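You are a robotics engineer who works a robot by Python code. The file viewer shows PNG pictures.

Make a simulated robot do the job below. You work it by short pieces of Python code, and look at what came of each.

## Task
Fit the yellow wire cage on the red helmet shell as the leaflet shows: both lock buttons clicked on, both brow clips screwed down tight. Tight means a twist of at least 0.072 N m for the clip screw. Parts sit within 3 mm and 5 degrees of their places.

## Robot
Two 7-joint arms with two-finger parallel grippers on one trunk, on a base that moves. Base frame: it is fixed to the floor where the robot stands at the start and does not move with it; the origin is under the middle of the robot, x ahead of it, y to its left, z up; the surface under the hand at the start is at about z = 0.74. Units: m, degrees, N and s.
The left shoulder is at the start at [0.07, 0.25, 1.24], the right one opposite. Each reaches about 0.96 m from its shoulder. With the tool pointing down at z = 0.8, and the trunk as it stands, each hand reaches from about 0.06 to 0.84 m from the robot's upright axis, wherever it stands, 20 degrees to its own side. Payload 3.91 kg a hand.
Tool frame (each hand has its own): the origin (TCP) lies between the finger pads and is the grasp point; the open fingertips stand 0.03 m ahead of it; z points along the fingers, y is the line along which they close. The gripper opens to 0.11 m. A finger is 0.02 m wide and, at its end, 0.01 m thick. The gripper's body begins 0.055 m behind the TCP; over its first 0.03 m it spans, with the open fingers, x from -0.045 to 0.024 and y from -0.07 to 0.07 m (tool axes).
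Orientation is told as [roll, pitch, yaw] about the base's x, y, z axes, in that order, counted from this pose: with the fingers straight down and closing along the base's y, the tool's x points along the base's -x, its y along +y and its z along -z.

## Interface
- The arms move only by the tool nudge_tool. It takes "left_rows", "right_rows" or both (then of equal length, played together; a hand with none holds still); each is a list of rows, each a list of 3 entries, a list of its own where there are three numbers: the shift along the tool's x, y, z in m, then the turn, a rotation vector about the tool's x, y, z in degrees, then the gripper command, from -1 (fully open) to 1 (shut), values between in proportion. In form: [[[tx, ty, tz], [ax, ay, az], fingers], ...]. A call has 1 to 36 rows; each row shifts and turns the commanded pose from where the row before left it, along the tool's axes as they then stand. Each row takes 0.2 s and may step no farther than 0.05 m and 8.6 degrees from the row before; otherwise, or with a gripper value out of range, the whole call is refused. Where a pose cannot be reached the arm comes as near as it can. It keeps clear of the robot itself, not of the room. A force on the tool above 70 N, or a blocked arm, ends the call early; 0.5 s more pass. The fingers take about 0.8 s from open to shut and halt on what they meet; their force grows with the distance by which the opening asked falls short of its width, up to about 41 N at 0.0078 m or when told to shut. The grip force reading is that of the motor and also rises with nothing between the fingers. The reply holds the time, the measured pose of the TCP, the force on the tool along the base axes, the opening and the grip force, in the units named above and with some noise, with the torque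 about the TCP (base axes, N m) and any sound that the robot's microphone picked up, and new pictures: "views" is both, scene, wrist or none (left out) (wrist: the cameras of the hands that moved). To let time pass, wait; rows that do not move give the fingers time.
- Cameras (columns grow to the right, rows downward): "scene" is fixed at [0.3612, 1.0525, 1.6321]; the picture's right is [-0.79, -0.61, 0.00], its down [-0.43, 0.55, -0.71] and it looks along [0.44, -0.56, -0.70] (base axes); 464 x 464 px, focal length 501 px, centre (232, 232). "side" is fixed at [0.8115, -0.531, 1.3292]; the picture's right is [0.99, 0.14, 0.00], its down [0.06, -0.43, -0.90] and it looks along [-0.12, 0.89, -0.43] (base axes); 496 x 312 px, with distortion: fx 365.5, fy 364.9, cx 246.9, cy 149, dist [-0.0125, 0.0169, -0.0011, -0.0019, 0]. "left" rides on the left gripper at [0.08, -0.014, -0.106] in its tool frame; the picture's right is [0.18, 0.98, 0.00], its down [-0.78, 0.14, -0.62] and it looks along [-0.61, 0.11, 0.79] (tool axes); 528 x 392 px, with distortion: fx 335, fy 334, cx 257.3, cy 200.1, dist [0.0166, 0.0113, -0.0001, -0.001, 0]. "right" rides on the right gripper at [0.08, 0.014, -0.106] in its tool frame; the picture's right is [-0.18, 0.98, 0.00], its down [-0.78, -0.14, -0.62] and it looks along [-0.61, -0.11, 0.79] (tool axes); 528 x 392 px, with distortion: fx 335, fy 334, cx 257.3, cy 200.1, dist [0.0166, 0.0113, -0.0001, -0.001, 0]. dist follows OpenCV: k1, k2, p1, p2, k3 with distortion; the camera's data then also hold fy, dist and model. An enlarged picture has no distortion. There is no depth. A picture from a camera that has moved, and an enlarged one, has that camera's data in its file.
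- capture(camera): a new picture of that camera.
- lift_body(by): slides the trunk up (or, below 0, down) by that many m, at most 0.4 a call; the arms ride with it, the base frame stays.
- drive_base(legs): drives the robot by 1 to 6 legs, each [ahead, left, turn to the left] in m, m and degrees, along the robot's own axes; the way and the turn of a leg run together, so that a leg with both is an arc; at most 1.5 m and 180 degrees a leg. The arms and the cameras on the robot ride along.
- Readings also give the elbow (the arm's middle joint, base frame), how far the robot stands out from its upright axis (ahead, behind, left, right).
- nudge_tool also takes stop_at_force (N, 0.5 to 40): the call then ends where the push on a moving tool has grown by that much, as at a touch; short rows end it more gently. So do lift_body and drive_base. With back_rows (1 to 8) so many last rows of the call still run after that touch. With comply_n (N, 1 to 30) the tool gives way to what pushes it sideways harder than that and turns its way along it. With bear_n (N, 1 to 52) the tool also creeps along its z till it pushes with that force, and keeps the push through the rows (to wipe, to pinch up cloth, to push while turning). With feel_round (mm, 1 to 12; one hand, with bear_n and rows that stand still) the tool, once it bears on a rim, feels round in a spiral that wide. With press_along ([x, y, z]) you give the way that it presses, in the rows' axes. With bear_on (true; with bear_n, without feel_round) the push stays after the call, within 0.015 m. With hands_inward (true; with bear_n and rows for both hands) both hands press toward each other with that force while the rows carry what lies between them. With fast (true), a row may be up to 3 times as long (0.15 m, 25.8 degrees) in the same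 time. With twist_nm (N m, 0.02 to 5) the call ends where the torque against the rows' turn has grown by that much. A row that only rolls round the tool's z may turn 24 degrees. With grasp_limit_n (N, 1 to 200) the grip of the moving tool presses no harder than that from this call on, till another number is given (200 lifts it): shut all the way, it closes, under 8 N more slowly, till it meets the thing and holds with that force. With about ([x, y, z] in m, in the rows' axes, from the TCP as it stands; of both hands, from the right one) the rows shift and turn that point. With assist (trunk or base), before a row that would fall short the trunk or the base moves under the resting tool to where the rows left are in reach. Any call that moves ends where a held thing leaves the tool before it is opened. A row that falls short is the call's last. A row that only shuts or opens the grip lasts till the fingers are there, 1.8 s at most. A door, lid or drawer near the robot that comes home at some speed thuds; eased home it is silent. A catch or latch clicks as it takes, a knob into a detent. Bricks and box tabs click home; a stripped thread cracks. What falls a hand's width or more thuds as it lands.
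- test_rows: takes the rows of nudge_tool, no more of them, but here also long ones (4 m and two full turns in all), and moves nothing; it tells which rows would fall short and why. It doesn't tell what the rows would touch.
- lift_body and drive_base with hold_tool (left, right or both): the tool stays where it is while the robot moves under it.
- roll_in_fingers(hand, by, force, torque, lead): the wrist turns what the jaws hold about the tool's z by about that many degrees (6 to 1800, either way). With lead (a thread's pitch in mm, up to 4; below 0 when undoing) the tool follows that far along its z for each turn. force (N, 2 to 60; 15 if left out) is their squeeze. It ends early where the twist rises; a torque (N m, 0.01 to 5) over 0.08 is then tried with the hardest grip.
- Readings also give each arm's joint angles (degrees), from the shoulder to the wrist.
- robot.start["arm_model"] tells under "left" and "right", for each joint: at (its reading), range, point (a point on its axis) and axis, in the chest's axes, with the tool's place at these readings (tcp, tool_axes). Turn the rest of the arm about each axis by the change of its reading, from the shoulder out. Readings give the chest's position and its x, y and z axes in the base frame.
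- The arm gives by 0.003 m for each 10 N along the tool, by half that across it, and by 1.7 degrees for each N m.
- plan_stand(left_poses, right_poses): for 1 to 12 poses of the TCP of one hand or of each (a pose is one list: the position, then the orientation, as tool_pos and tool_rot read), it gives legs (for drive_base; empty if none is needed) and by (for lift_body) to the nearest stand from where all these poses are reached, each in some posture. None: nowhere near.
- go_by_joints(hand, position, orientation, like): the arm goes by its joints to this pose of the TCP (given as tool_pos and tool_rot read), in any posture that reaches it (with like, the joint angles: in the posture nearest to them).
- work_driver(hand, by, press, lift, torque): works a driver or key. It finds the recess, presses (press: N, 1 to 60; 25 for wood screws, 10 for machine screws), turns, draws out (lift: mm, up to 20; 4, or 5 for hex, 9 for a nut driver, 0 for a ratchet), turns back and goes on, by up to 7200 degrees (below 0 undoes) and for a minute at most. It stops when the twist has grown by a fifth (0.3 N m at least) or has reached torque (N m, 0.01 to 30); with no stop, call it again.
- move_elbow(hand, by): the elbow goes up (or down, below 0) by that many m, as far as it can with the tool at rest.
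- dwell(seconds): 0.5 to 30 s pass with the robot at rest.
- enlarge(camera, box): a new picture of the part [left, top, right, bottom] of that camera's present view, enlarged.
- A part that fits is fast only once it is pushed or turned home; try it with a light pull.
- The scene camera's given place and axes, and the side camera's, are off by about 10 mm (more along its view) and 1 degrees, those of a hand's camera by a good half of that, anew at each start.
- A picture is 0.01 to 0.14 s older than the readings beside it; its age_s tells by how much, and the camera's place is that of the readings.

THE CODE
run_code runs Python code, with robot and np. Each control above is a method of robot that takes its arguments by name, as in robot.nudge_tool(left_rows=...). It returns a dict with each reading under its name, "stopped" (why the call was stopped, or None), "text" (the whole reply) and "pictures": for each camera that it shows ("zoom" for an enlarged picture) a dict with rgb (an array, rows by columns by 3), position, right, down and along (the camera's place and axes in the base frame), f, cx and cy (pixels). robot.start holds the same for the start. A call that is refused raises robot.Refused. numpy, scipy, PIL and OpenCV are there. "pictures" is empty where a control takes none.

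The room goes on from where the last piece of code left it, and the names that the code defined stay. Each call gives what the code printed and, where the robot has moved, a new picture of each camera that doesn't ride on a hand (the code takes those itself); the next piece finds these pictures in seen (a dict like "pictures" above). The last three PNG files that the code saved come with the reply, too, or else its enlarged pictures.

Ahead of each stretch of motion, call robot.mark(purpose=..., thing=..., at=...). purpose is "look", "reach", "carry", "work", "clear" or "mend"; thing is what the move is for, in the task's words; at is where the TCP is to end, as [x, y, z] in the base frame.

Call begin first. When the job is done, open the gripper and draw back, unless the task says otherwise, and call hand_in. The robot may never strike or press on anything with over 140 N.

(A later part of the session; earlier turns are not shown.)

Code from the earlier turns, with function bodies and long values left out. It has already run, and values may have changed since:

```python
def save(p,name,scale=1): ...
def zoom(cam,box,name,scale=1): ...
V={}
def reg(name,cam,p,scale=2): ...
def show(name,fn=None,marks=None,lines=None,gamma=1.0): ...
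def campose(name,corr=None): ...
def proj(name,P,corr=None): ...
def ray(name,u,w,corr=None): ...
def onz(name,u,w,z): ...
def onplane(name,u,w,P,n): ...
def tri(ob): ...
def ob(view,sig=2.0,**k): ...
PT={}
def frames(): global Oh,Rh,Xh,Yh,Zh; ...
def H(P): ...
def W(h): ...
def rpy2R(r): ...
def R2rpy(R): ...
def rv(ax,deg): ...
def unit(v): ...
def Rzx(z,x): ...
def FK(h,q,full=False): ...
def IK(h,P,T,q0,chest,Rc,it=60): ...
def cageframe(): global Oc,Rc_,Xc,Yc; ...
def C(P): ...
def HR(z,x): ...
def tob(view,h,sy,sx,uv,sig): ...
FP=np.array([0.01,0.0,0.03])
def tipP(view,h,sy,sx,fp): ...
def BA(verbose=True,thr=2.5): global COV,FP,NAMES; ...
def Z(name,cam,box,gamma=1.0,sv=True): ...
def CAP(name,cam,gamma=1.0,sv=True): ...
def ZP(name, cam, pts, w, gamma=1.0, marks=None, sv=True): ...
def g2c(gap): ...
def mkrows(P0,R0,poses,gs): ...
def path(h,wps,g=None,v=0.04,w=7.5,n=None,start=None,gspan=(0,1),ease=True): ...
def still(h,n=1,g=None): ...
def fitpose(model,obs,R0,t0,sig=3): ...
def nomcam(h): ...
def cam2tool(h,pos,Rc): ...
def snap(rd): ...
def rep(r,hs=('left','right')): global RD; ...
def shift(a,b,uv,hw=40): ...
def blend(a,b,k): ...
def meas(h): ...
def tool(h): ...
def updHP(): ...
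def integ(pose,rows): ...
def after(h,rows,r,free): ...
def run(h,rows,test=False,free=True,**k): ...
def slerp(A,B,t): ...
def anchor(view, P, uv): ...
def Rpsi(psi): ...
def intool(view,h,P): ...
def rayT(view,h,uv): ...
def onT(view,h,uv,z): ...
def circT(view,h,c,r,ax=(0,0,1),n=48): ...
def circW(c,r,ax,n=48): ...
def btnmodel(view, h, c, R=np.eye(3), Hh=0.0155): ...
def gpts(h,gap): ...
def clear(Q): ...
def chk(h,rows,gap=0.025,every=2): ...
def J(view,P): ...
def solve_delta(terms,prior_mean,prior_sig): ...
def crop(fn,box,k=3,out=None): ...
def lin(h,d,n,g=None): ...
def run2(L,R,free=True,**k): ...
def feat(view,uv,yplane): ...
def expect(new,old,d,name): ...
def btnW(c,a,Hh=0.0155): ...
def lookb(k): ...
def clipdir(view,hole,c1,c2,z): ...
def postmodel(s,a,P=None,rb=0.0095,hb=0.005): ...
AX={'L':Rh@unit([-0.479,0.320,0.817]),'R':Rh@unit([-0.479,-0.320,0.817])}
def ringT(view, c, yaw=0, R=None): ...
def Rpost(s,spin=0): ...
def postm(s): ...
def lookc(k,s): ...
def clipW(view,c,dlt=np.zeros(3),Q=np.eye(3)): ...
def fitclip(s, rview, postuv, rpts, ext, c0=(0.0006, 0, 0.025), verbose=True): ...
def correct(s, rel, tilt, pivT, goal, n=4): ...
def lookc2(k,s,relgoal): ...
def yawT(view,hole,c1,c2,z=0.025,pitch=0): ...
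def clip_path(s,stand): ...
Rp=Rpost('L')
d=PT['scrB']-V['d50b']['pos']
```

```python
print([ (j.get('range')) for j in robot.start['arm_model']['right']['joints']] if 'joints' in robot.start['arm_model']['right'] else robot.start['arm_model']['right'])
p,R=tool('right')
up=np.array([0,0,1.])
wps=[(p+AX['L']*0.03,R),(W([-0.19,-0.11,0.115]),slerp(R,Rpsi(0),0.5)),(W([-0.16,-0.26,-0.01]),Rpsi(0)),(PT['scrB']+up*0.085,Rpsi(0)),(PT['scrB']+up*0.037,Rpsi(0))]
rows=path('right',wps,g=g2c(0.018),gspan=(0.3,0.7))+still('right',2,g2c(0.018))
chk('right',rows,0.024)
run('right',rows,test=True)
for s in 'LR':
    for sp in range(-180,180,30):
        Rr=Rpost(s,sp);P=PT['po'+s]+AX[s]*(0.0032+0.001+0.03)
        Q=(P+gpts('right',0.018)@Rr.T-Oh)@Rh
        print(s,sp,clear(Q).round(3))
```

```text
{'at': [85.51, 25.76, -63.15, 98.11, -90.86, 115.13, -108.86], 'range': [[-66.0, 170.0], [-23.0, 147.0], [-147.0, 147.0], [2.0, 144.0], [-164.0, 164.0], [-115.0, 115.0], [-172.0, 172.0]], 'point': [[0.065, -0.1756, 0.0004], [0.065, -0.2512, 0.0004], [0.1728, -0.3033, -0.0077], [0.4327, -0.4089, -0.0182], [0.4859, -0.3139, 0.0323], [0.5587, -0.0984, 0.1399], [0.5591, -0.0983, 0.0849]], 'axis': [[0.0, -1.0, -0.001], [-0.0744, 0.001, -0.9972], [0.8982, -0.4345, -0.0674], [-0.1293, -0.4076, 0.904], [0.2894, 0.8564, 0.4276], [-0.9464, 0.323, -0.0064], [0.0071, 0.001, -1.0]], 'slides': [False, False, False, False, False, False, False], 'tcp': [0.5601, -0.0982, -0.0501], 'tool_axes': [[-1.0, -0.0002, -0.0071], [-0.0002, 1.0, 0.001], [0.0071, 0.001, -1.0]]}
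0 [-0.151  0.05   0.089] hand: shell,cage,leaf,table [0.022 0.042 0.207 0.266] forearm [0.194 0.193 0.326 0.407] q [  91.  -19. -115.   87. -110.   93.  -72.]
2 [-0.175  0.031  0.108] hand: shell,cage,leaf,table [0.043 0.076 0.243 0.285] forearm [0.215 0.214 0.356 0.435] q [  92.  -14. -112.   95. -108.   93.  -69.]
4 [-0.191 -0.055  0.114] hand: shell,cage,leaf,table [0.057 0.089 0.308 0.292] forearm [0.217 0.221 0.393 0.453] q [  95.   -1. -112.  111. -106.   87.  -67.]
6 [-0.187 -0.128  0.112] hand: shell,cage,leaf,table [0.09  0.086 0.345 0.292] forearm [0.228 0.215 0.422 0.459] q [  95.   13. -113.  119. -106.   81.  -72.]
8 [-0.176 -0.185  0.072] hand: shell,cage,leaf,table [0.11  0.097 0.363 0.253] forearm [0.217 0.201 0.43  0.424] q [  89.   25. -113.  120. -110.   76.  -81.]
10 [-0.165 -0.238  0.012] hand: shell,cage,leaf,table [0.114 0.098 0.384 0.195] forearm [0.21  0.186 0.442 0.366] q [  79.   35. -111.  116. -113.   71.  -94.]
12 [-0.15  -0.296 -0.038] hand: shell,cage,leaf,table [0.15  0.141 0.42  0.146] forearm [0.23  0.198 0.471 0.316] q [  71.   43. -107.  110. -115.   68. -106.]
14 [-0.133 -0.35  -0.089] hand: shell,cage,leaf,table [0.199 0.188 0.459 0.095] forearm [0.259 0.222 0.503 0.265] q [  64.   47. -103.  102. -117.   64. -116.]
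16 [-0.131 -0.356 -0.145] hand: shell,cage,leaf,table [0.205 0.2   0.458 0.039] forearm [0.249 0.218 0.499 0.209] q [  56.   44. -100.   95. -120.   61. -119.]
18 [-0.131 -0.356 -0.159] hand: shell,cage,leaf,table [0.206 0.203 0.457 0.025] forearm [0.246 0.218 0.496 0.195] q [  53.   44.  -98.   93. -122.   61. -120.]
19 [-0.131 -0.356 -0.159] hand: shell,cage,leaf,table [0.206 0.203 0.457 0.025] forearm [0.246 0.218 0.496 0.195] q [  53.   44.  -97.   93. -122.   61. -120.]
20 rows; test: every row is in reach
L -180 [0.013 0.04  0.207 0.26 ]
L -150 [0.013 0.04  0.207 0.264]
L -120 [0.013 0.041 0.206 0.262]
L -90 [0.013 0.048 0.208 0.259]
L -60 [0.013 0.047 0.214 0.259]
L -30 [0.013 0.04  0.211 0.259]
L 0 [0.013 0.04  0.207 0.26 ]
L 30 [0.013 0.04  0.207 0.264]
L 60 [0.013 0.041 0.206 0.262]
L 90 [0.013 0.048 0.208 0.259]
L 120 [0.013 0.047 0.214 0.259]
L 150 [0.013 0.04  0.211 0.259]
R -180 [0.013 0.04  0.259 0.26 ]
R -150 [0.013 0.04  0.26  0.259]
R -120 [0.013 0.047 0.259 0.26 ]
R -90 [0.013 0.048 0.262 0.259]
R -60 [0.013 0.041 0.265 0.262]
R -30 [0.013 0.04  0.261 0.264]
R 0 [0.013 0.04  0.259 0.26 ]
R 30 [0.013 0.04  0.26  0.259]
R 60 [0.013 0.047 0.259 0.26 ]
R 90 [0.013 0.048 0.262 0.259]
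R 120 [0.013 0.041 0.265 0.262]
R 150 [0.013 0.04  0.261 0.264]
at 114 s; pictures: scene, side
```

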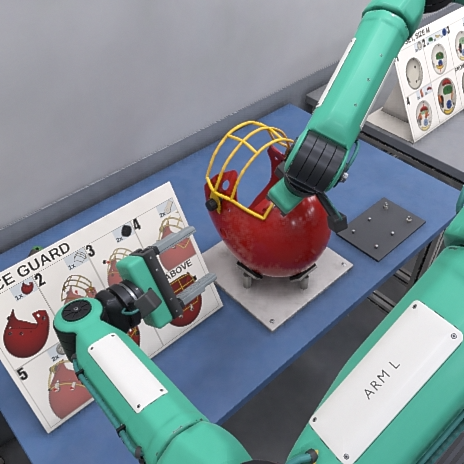

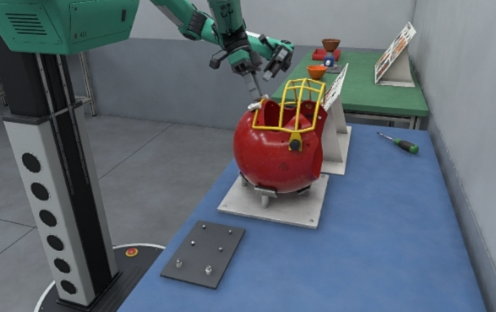

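```python
robot.mark(purpose='reach',thing='clip screw',at=[float(x) for x in PT['scrB']+up*0.0255])
p,R=tool('right')
wps=[(p+AX['L']*0.016,R),(p+AX['L']*0.036,R),(W([-0.19,-0.11,0.115]),slerp(R,Rpsi(0),0.5)),(W([-0.16,-0.26,-0.01]),Rpsi(0)),(PT['scrB']+up*0.085,Rpsi(0)),(PT['scrB']+up*0.037,Rpsi(0))]
rows=path('right',wps,g=g2c(0.018),gspan=(0.3,0.7))+still('right',2,g2c(0.018))
print(np.round([r[0] for r in rows[:4]],4))
r=run('right',rows,grasp_limit_n=6)
Z('r51_a','right',[190,110,350,229],sv=False)
show('r51_a',marks={'B':PT['scrB']},lines=[circT('r51_a','right',[0,0,0.037],0.0047)])
ZP('d51','side',[PT['scrB']+up*0.005],45)
ZP('s51','scene',[PT['poL'],PT['poR']],80)
```

```text
[[-0.0001 -0.     -0.0129]
 [ 0.0006 -0.0005 -0.0238]
 [ 0.0112 -0.0194 -0.0037]
 [ 0.0112 -0.0376  0.0044]]
t 118.6 stopped None
right H [-0.1325 -0.3567 -0.1614] read [-0.1328 -0.3555 -0.161 ] rot [  0.26   0.06 -10.35] 
  F_H [ 0.04 -0.2  -0.3 ] F_tool [-0.04 -0.2   0.3 ] M_tool [ 0.004  0.02  -0.01 ] gap 0.0187 grip 0.0 q [72.2, 38.4, -125.8, 94.3, -113.8, 45.9, -109.5]
  > left_mean force: [0.03, 0.21, 0.31]
  > right_mean force: [-0.11, -0.1, 0.12]
  > right joints allow a turn about the tool's z of: [330.0, -70.0]
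  meas-cmd mm (H) [-1.5  -0.57 -2.61] deg [ 0.28  0.13 -0.24]
  now right [-0.1316 -0.3557 -0.1595]
at 119 s; pictures: scene, side, r51_a.png, d51.png, s51.png
```

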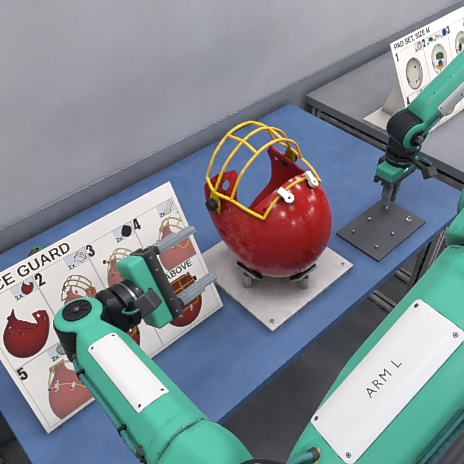

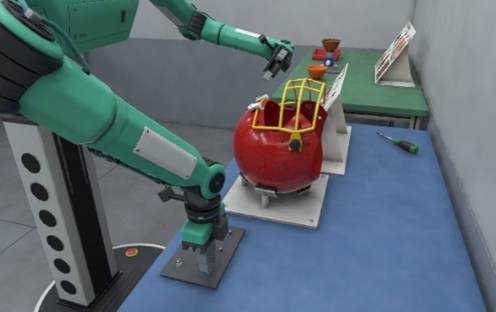

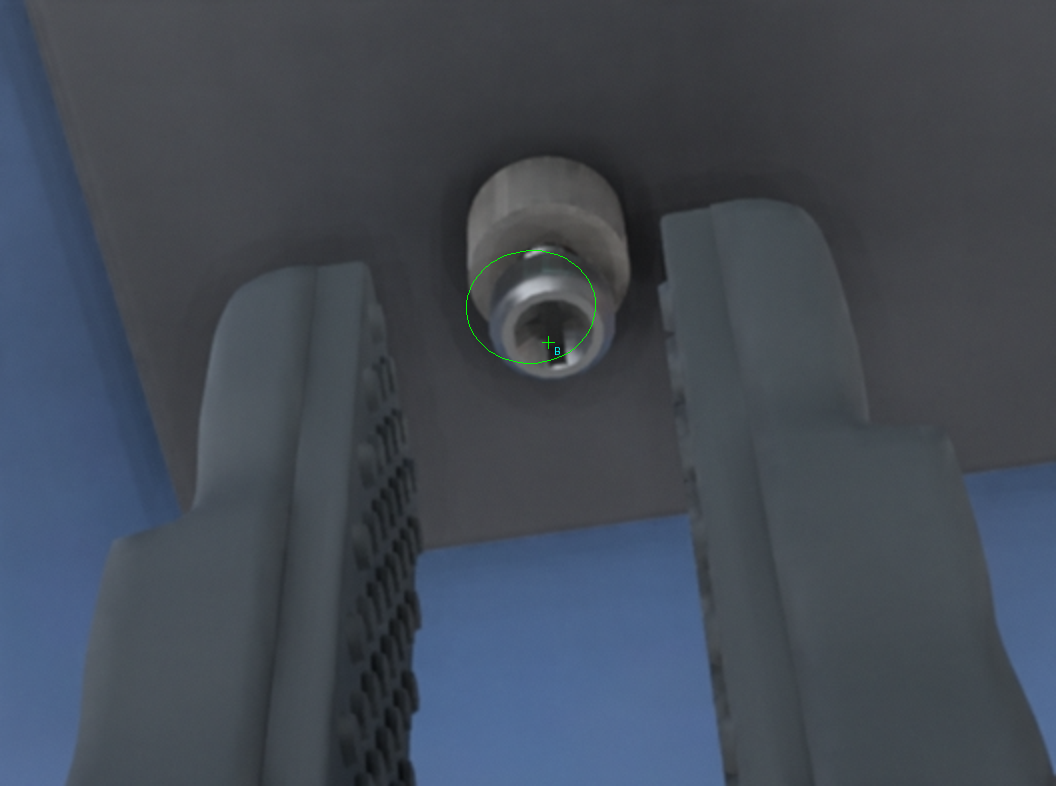

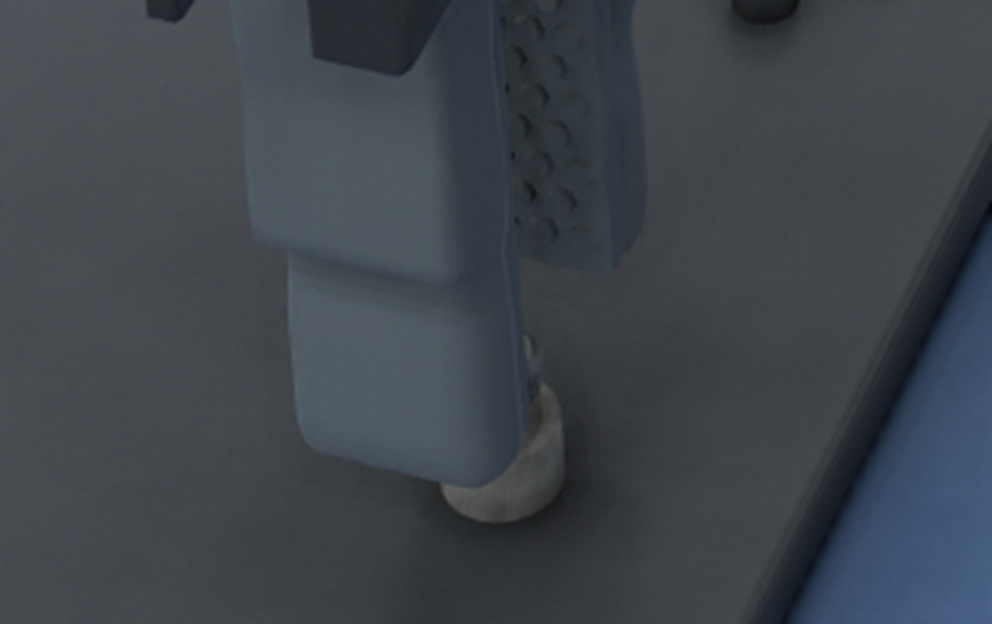

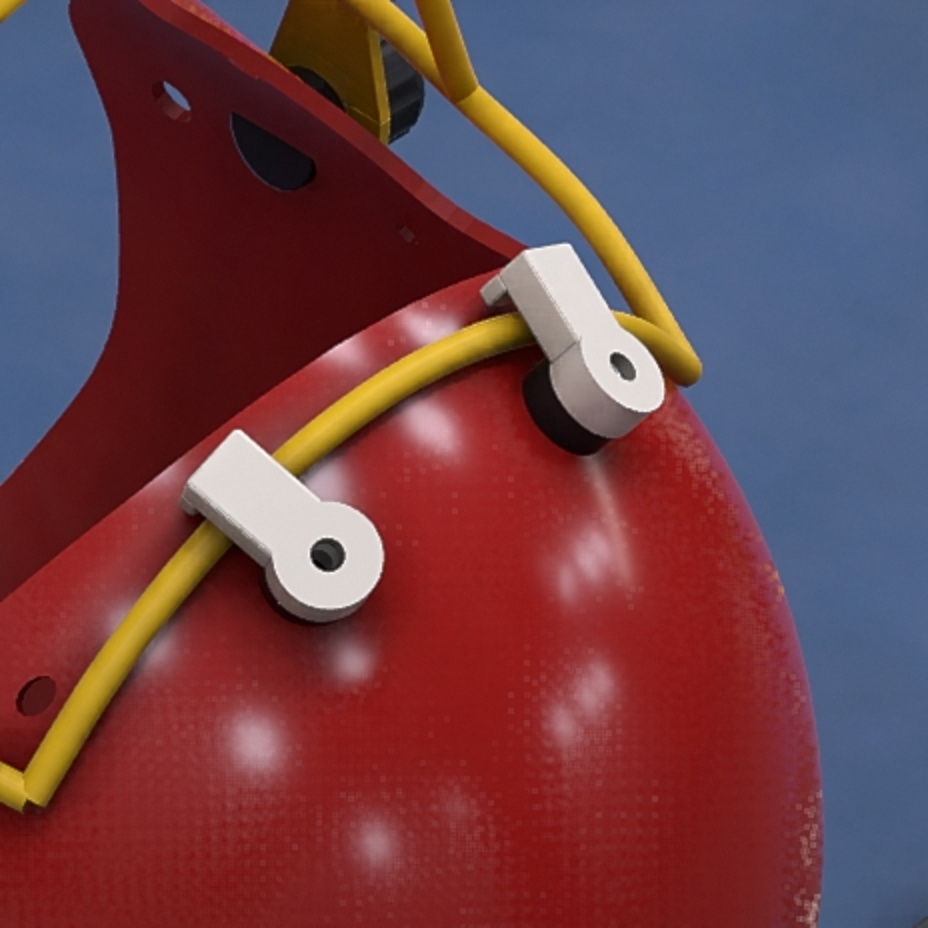

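```python
print(FP)
ZP('s51b','scene',[PT['scrB']+up*0.005],30,sv=False,gamma=0.8)
for v in ['d51','s51b','r51_a']:
    mk={f'{sy}{sx}':tipP(v,'right',sy,sx,FP) for sy in(-1,1) for sx in(-1,1)};mk['B']=PT['scrB']
    show(v,marks=mk,gamma=0.7)
    print(v,{k:np.round(proj(v,P),0) for k,P in mk.items()})
for z in (0.033,0.034,0.035,0.036,0.037): print(z,(onT('r51_a','right',(551,335),z)*1000).round(2))
print(proj('d50b',PT['scrB']),proj('s50b',PT['scrB']))
```

```text
[0.0097 0.0008 0.0299]
d51 {'-1-1': array([526., 418.]), '-11': array([339., 374.]), '1-1': array([609., 270.]), '11': array([425., 228.]), 'B': array([495., 351.])}
s51b {'-1-1': array([459., 365.]), '-11': array([651., 476.]), '1-1': array([313., 472.]), '11': array([506., 585.]), 'B': array([451., 510.])}
r51_a {'-1-1': array([416., 491.]), '-11': array([365., 260.]), '1-1': array([692., 453.]), '11': array([662., 215.]), 'B': array([549., 342.])}
0.033 [-0.09  1.32 33.  ]
0.034 [-0.69  1.27 34.  ]
0.035 [-1.29  1.21 35.  ]
0.036 [-1.89  1.15 36.  ]
0.037 [-2.49  1.1  37.  ]
[479.0843 229.3237] [482.5838 383.2815]
at 119 s; pictures: d51.png, s51b.png, r51_a.png
```

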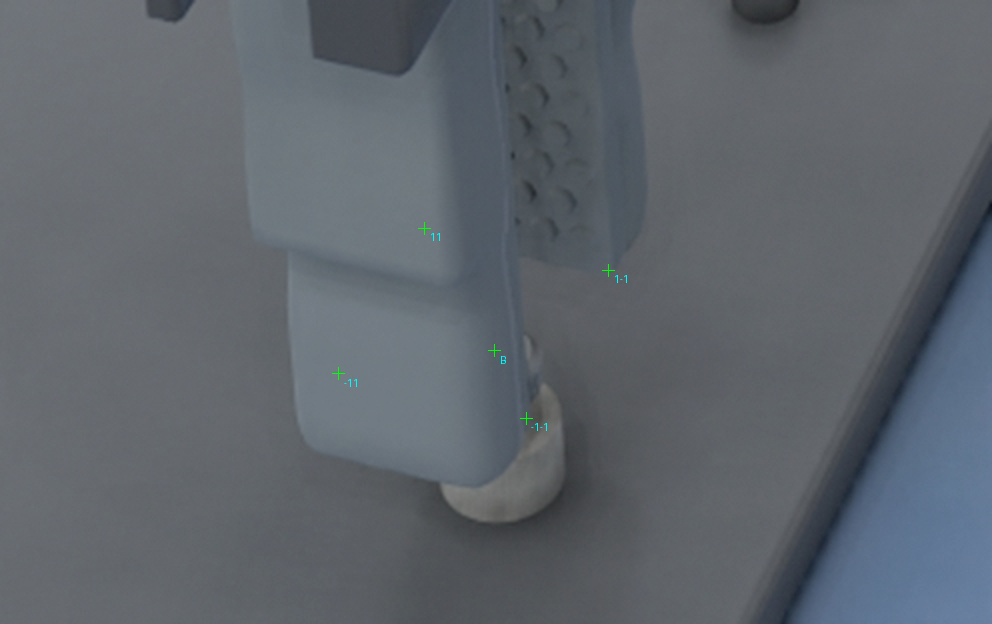

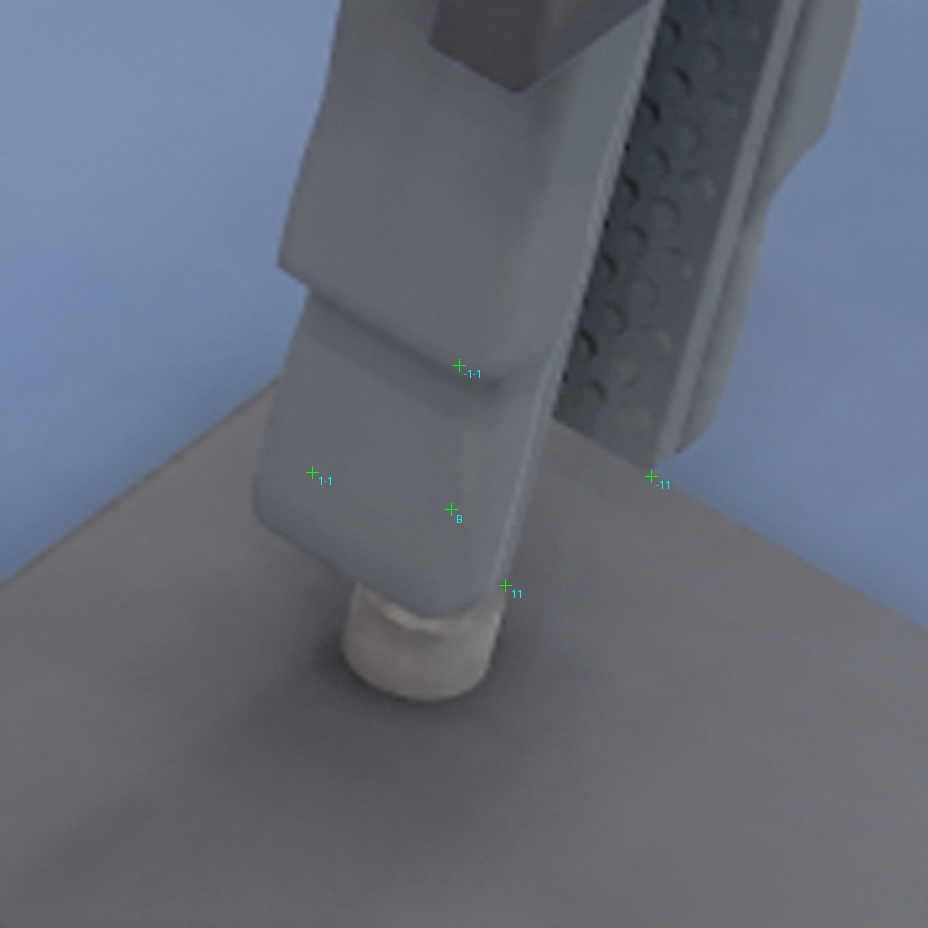

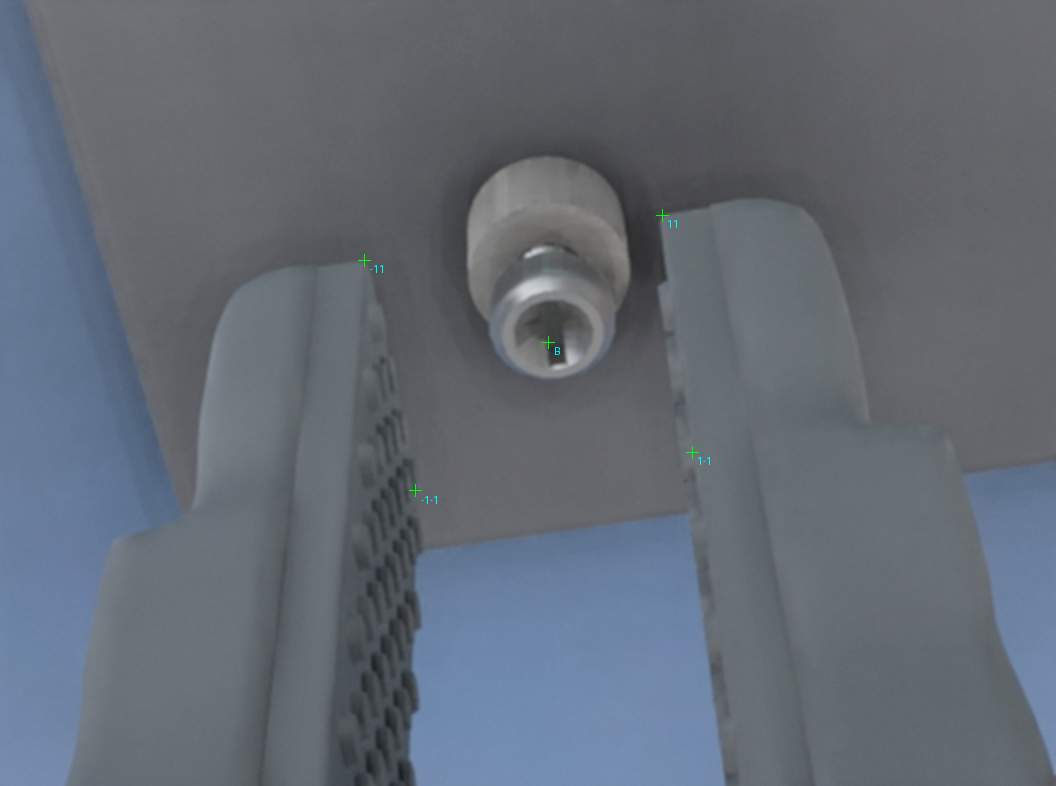

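```python
def screwT(hv,uv,P,others):
    # others: (view, sy, sx, uv of that fingertip corner, view of the free screw, uv there)
    terms=[(-J(hv,P),np.array(uv)-proj(hv,P),2.0)]
    for v,sy,sx,u,v0,u0 in others:
        Q=tipP(v,'right',sy,sx,FP);k=V[v]['f']/V[v0]['f']
        terms.append((J(v,Q),np.array(u)-proj(v,Q)-k*(np.array(u0)-proj(v0,P)),3.0))
    d=solve_delta(terms,np.zeros(3),0.0015)
    for Jm,off,s in terms: print('  res',(Jm@d-off).round(1))
    p,R,g=V[hv]['hands']['right'];X=R.T@(P-p-d);print('hand off mm',(Rh.T@d*1000).round(2),'screw in tool mm',(X*1000).round(2));return X
XB=screwT('r51_a',(551,335),PT['scrB'],[('d51',1,-1,(611,269),'d50b',(480,228)),('s51b',-1,1,(653,469),'s50b',(483,381))])
```

```text
sd [0.15 0.13 0.22]
  res [0.2 0.7]
  res [-0.1 -0.2]
  res [-1.3 -1.3]
hand off mm [ 0.28 -0.24  0.39] screw in tool mm [-1.09  1.24 34.56]
at 119 s; pictures: none, as the robot has not moved
```

```python
d=XB-np.array([0,0,0.0255]);R=tool('right')[1]
rows=lin('right',R@(d*[1,1,0.45]),1)+lin('right',R@(d*[0,0,0.55]),2)+still('right',1)+still('right',1,1.0)
r=run('right',rows,grasp_limit_n=6)
Z('r52_a','right',[190,110,350,229],sv=False)
show('r52_a',lines=[circT('r52_a','right',[0,0,0.0255],0.0037),circT('r52_a','right',[0,0,0.0299],0.0047)],gamma=0.7)
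ZP('d52','side',[PT['scrB']],45,gamma=0.7)
```

```text
t 120.2 stopped None
right H [-0.1288 -0.3547 -0.1701] read [-0.1315 -0.3549 -0.1703] rot [  0.25   0.23 -10.24] 
  F_H [-0.5 -0.6  0.1] F_tool [ 0.5 -0.6 -0.1] M_tool [-0.03   0.005  0.02 ] gap 0.0086 grip 5.6 q [71.4, 37.6, -125.7, 92.7, -113.4, 45.5, -110.1]
  > left_mean force: [0.09, 0.27, -0.02]
  > right_mean force: [-0.21, -0.19, -0.02]
  > right joints allow a turn about the tool's z of: [330.0, -70.0]
  meas-cmd mm (H) [ 0.43 -0.32 -1.65] deg [ 0.08  0.17 -0.1 ]
  now right [-0.1304 -0.3546 -0.1691]
at 120 s; pictures: scene, side, r52_a.png, d52.png
```

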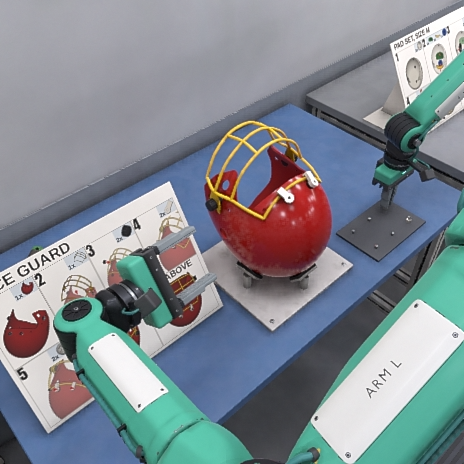

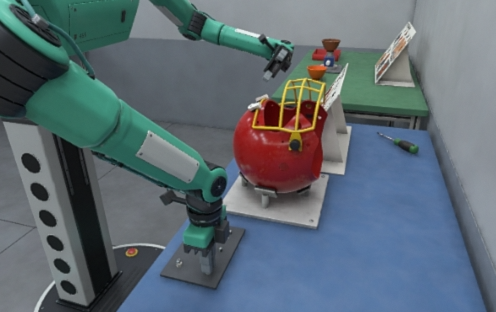

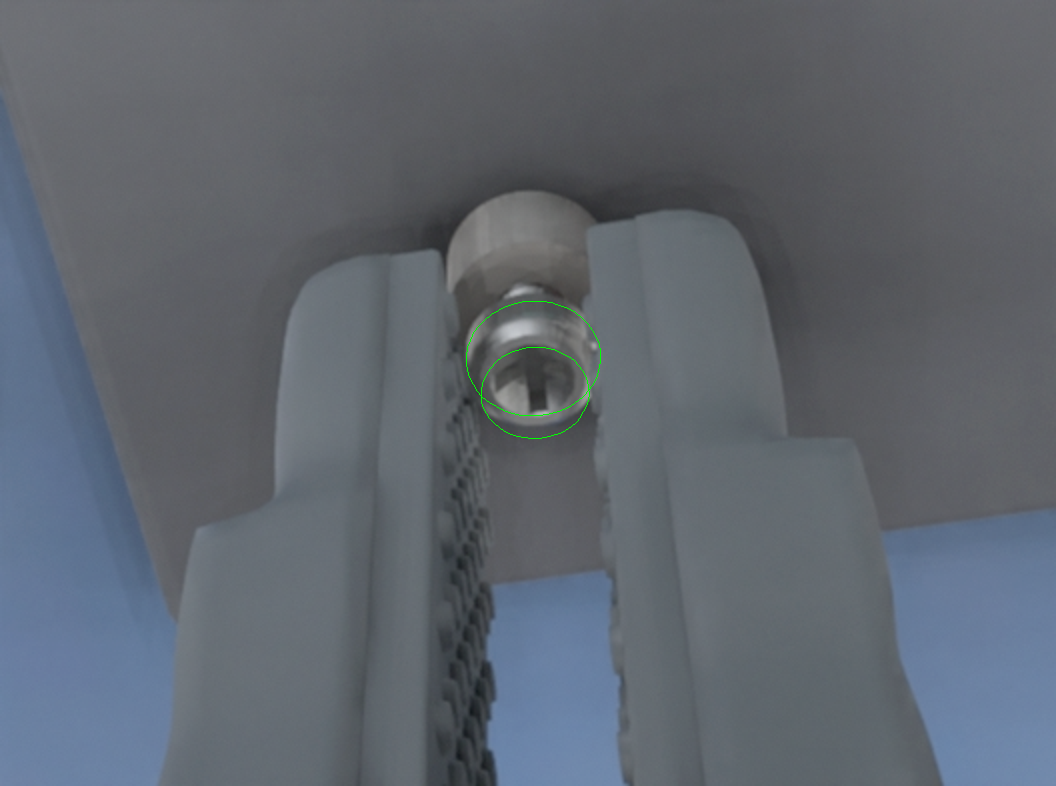

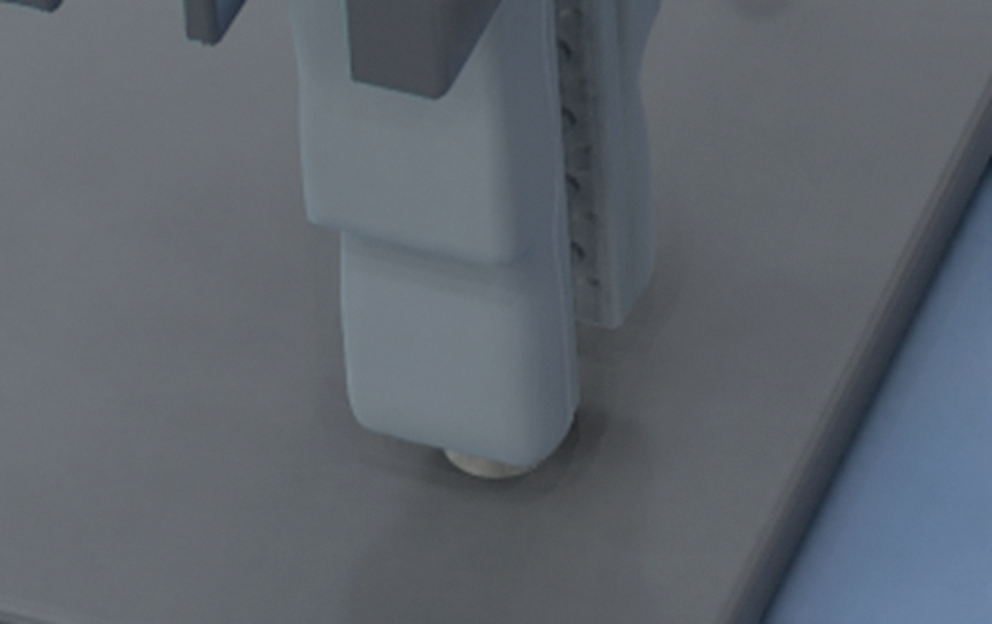

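```python
Z('r52_b','right',[245,150,295,187],gamma=0.7)
ZP('s52b','scene',[PT['scrB']],30,gamma=0.7)
for v,k in (('d52',(1,-1)),('s52b',(-1,1))): print(v,proj(v,tipP(v,'right',*k,FP)).round(0))
```

```text
d52 [635. 324.]
s52b [544. 540.]
at 120 s; pictures: r52_b.png, s52b.png
```

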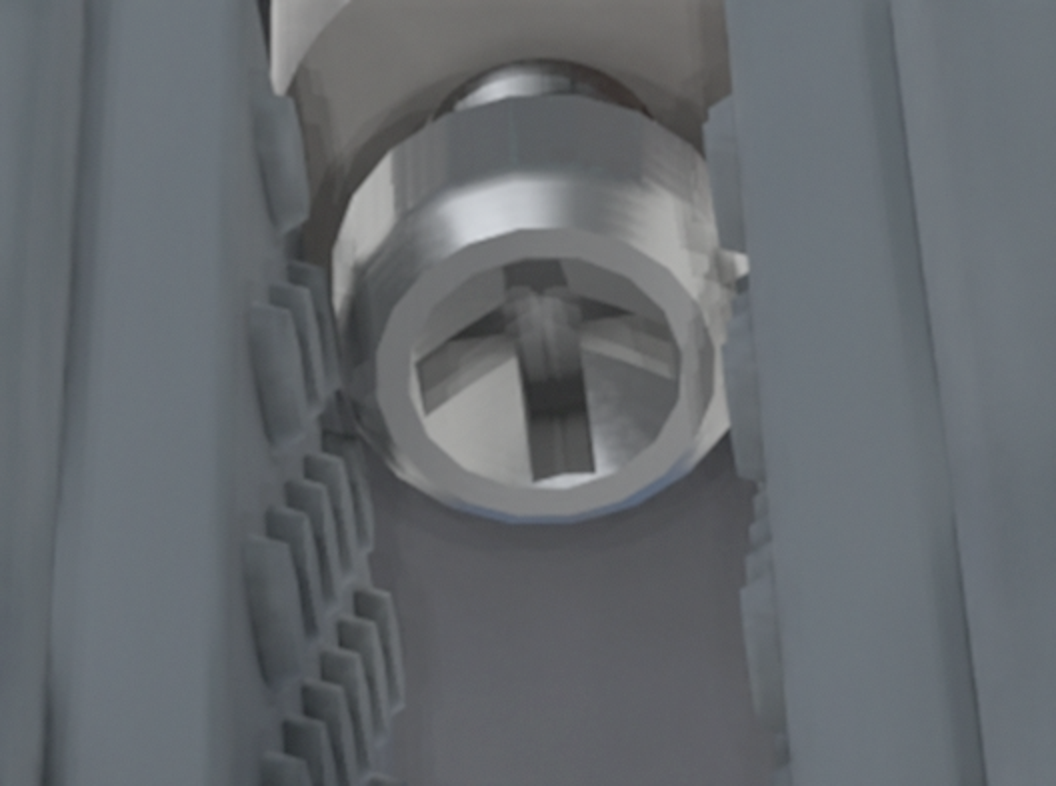

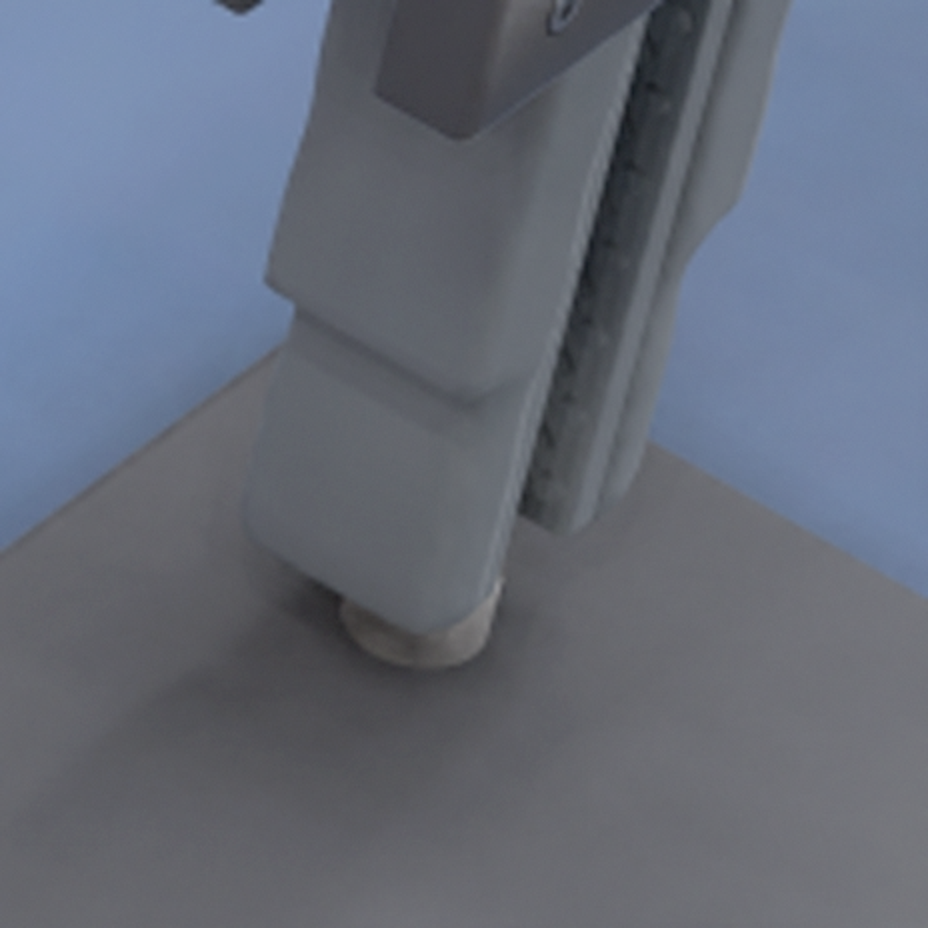

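```python
XB2=screwT('r52_b',(546,373),PT['scrB'],[('d52',1,-1,(614,328),'d50b',(480,228)),('s52b',-1,1,(565,537),'s50b',(483,381))])
for z in (0.025,0.0255,0.026,0.0265): print(z,(onT('r52_b','right',(546,373),z)*1000).round(2))
p,R=tool('right')
def postpose(s,hgt,spin=0,off=(0,0,0)):
    Rr=Rpost(s,spin);return PT['po'+s]+AX[s]*(0.03+hgt)-Rr@np.array(off),Rr
# fingertips hgt above the post top
wps=[(p+up*0.02,R),(p+up*0.06,R),(W([-0.16,-0.27,0.0]),Rpsi(0)),(W([-0.19,-0.11,0.125]),slerp(Rpost('L'),Rpsi(0),0.5)),postpose('L',0.05),postpose('L',0.0032+0.014+0.005)]
rows=path('right',wps)+still('right',2)
print(np.round([r[0] for r in rows[:4]],4))
chk('right',rows,0.01);run('right',rows,test=True)
```

```text
sd [0.13 0.04 0.2 ]
  res [0.5 0.4]
  res [ 5.8 -3.2]
  res [-0.1 -0.2]
hand off mm [-1.27 -0.95  0.33] screw in tool mm [ 0.95  0.02 25.78]
0.025 [ 1.45  0.07 25.  ]
0.0255 [ 1.13  0.04 25.5 ]
0.026 [ 0.82  0.   26.  ]
0.0265 [ 0.51 -0.03 26.5 ]
[[ 0.      0.     -0.0132]
 [ 0.      0.0001 -0.0268]
 [ 0.001   0.0022 -0.0349]
 [ 0.0072  0.0172 -0.0308]]
0 [-0.13  -0.355 -0.156] hand: shell,cage,leaf,table [0.205 0.202 0.456 0.028] forearm [0.246 0.217 0.496 0.198] q [  67.   40. -117.   94. -115.   51. -113.]
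2 [-0.131 -0.352 -0.094] hand: shell,cage,leaf,table [0.202 0.191 0.46  0.09 ] forearm [0.26  0.223 0.505 0.26 ] q [  66.   46. -107.  102. -116.   62. -115.]
4 [-0.149 -0.308 -0.035] hand: shell,cage,leaf,table [0.164 0.152 0.431 0.149] forearm [0.243 0.21  0.482 0.319] q [  67.   45. -101.  111. -116.   71. -108.]
6 [-0.164 -0.252  0.019] hand: shell,cage,leaf,table [0.13  0.112 0.397 0.203] forearm [0.225 0.198 0.455 0.373] q [  70.   39.  -99.  117. -116.   80.  -99.]
8 [-0.174 -0.196  0.079] hand: shell,cage,leaf,table [0.123 0.114 0.372 0.261] forearm [0.228 0.208 0.439 0.431] q [  78.   30. -100.  121. -114.   87.  -88.]
10 [-0.186 -0.134  0.121] hand: shell,cage,leaf,table [0.105 0.097 0.351 0.301] forearm [0.236 0.221 0.429 0.468] q [  88.   17. -104.  120. -109.   90.  -77.]
12 [-0.193 -0.059  0.125] hand: shell,cage,leaf,table [0.071 0.098 0.318 0.304] forearm [0.227 0.228 0.402 0.464] q [  94.    1. -109.  112. -106.   90.  -70.]
14 [-0.184  0.032  0.122] hand: shell,cage,leaf,table [0.061 0.095 0.26  0.302] forearm [0.232 0.23  0.371 0.451] q [  95.  -15. -111.   96. -104.   92.  -72.]
16 [-0.163  0.057  0.11 ] hand: shell,cage,leaf,table [0.047 0.067 0.227 0.289] forearm [0.218 0.215 0.346 0.429] q [  93.  -20. -113.   89. -107.   94.  -75.]
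18 [-0.156  0.05   0.096] hand: shell,cage,leaf,table [0.031 0.055 0.219 0.276] forearm [0.202 0.201 0.334 0.416] q [  91.  -18. -114.   88. -110.   94.  -75.]
19 [-0.156  0.05   0.096] hand: shell,cage,leaf,table [0.031 0.055 0.219 0.276] forearm [0.202 0.201 0.334 0.416] q [  91.  -18. -114.   88. -110.   94.  -76.]
20 rows; test: every row is in reach
at 120 s; pictures: scene, side
```

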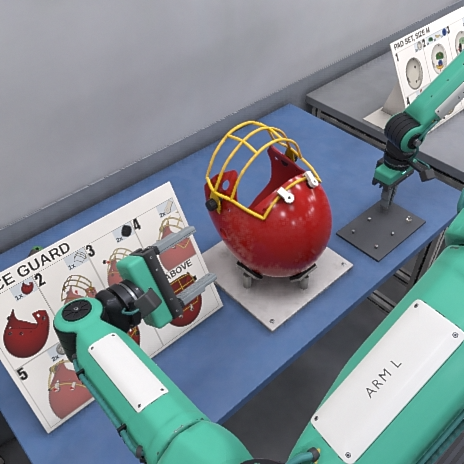

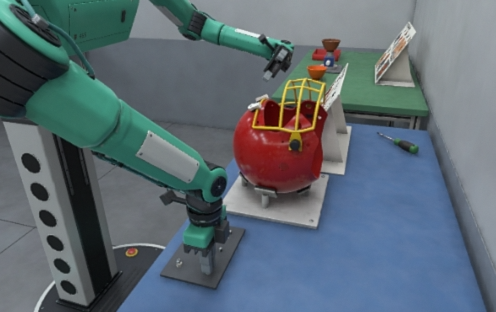

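```python
Pe,Re=postpose('L',0.0032+0.014+0.004,off=(0.00095,0,0))
robot.mark(purpose='carry',thing='clip screw',at=[float(x) for x in postpose('L',0.012)[0]])
r=run('right',still('right',1)+lin('right',up*0.012,3),grasp_limit_n=20,stop_at_force=6)
if not r['stopped']:
    p,R=tool('right')
    wps=[(p+up*0.045,R),(W([-0.16,-0.27,0.0]),Rpsi(0)),(W([-0.19,-0.11,0.125]),slerp(Rpost('L'),Rpsi(0),0.5)),postpose('L',0.05),(Pe,Re)]
    r=run('right',path('right',wps)+still('right',2))
    Z('r53_a','right',[215,110,325,192],sv=False,gamma=0.8)
    show('r53_a',marks={'po':PT['poL'],'ct':PT['poL']+AX['L']*0.0032},gamma=0.8)
    ZP('d53','side',[PT['poL']+AX['L']*0.01],36)
    ZP('l53_a','left',[PT['poL']+AX['L']*0.01],80)
```

```text
t 121.4 stopped None
right H [-0.1301 -0.354  -0.1573] read [-0.1304 -0.3538 -0.1585] rot [  0.19  -0.12 -10.33] 
  F_H [ 0.48 -0.42 -0.6 ] F_tool [-0.48 -0.42  0.6 ] M_tool [-0.014  0.033 -0.02 ] gap 0.008 grip 18.7 q [72.5, 38.3, -125.6, 94.7, -114.0, 46.5, -109.1]
  > right joints allow a turn about the tool's z of: [300.0, -70.0]
  meas-cmd mm (H) [ 0.15  0.72 -0.77] deg [ 0.07 -0.27 -0.1 ]
  now right [-0.1304 -0.3543 -0.1574]
t 125.8 stopped None
right H [-0.1561  0.0488  0.0953] read [-0.1567  0.0498  0.096 ] rot [-23.89 -26.77   1.24] 
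  F_H [ 0.21 -0.06  0.4 ] F_tool [-0.36 -0.2  -0.2 ] M_tool [-0.005  0.033  0.   ] gap 0.008 grip 18.7 q [94.0, -19.0, -115.8, 89.9, -107.6, 91.4, -73.4]
  > left_mean force: [0.13, 0.11, 0.2]
  > right_mean force: [0.28, 0.15, 0.02]
  > right joints allow a turn about the tool's z of: [260.0, -100.0]
  meas-cmd mm (H) [-1.56 -1.05 -0.26] deg [ 0.18 -0.2   0.17]
  now right [-0.1553  0.05    0.0958]
at 126 s; pictures: scene, side, r53_a.png, d53.png, l53_a.png
```

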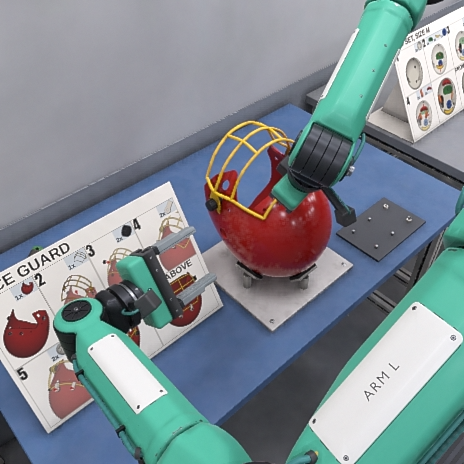

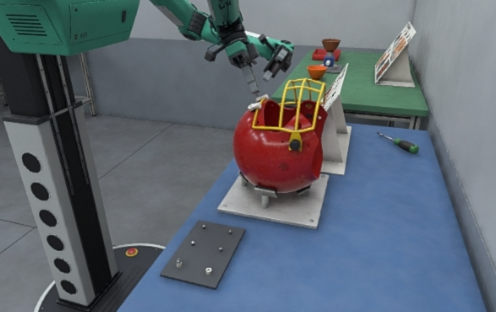

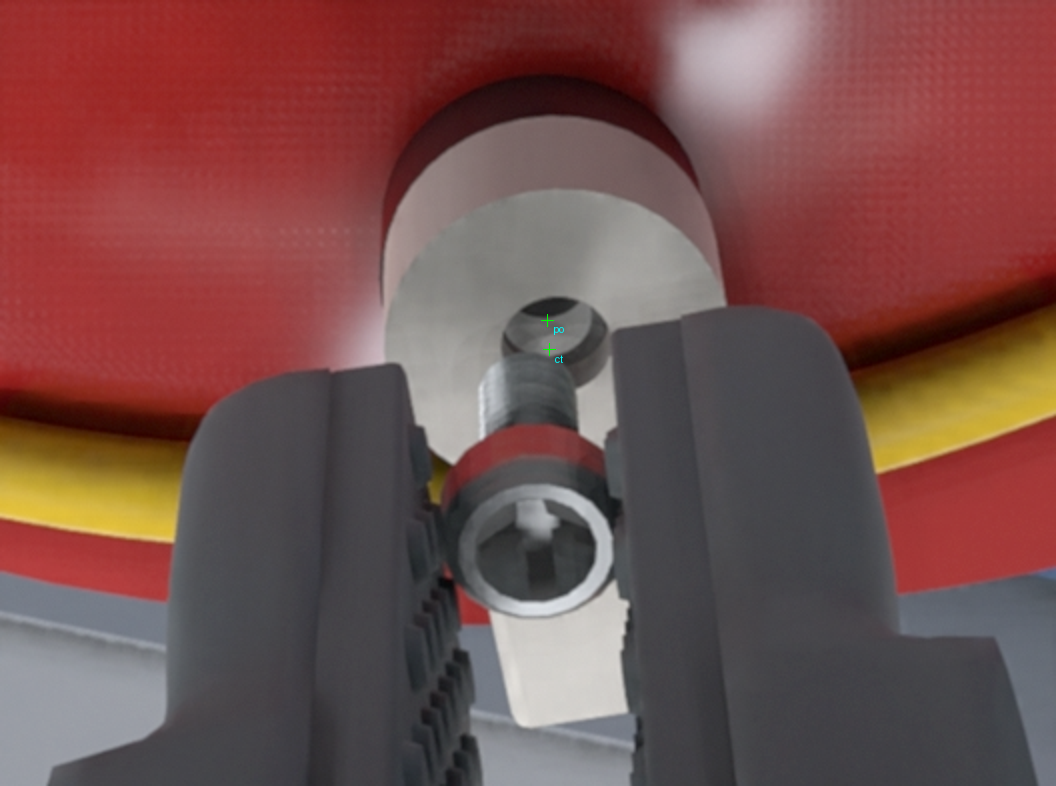

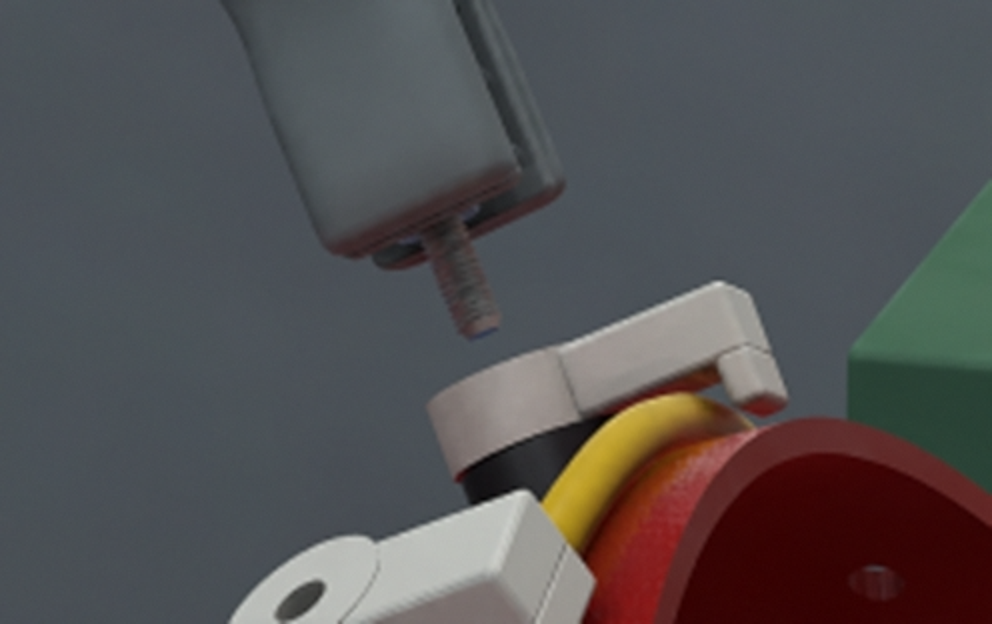

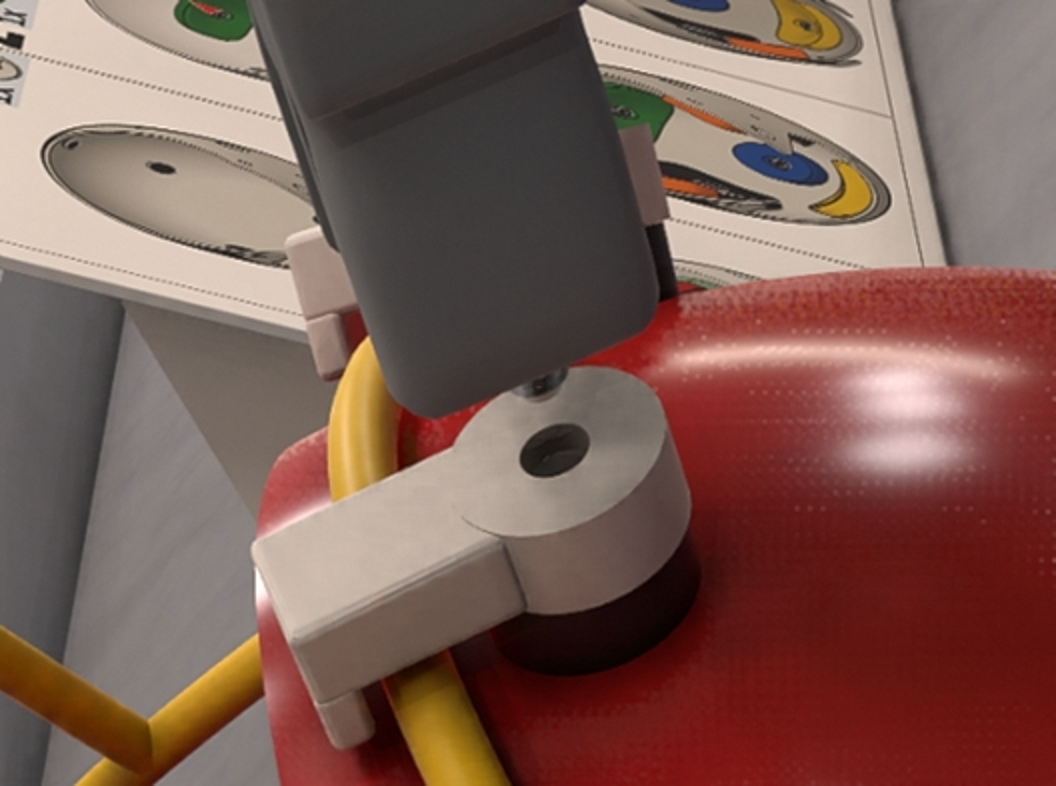

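```python
Z('r53_b','right',[245,132,299,172],gamma=0.8)
ZP('d53b','side',[PT['poL']+AX['L']*0.008],20,gamma=0.7)
ZP('l53_b','left',[PT['poL']+AX['L']*0.004],40,gamma=0.8)
```

```text
at 126 s; pictures: r53_b.png, d53b.png, l53_b.png
```

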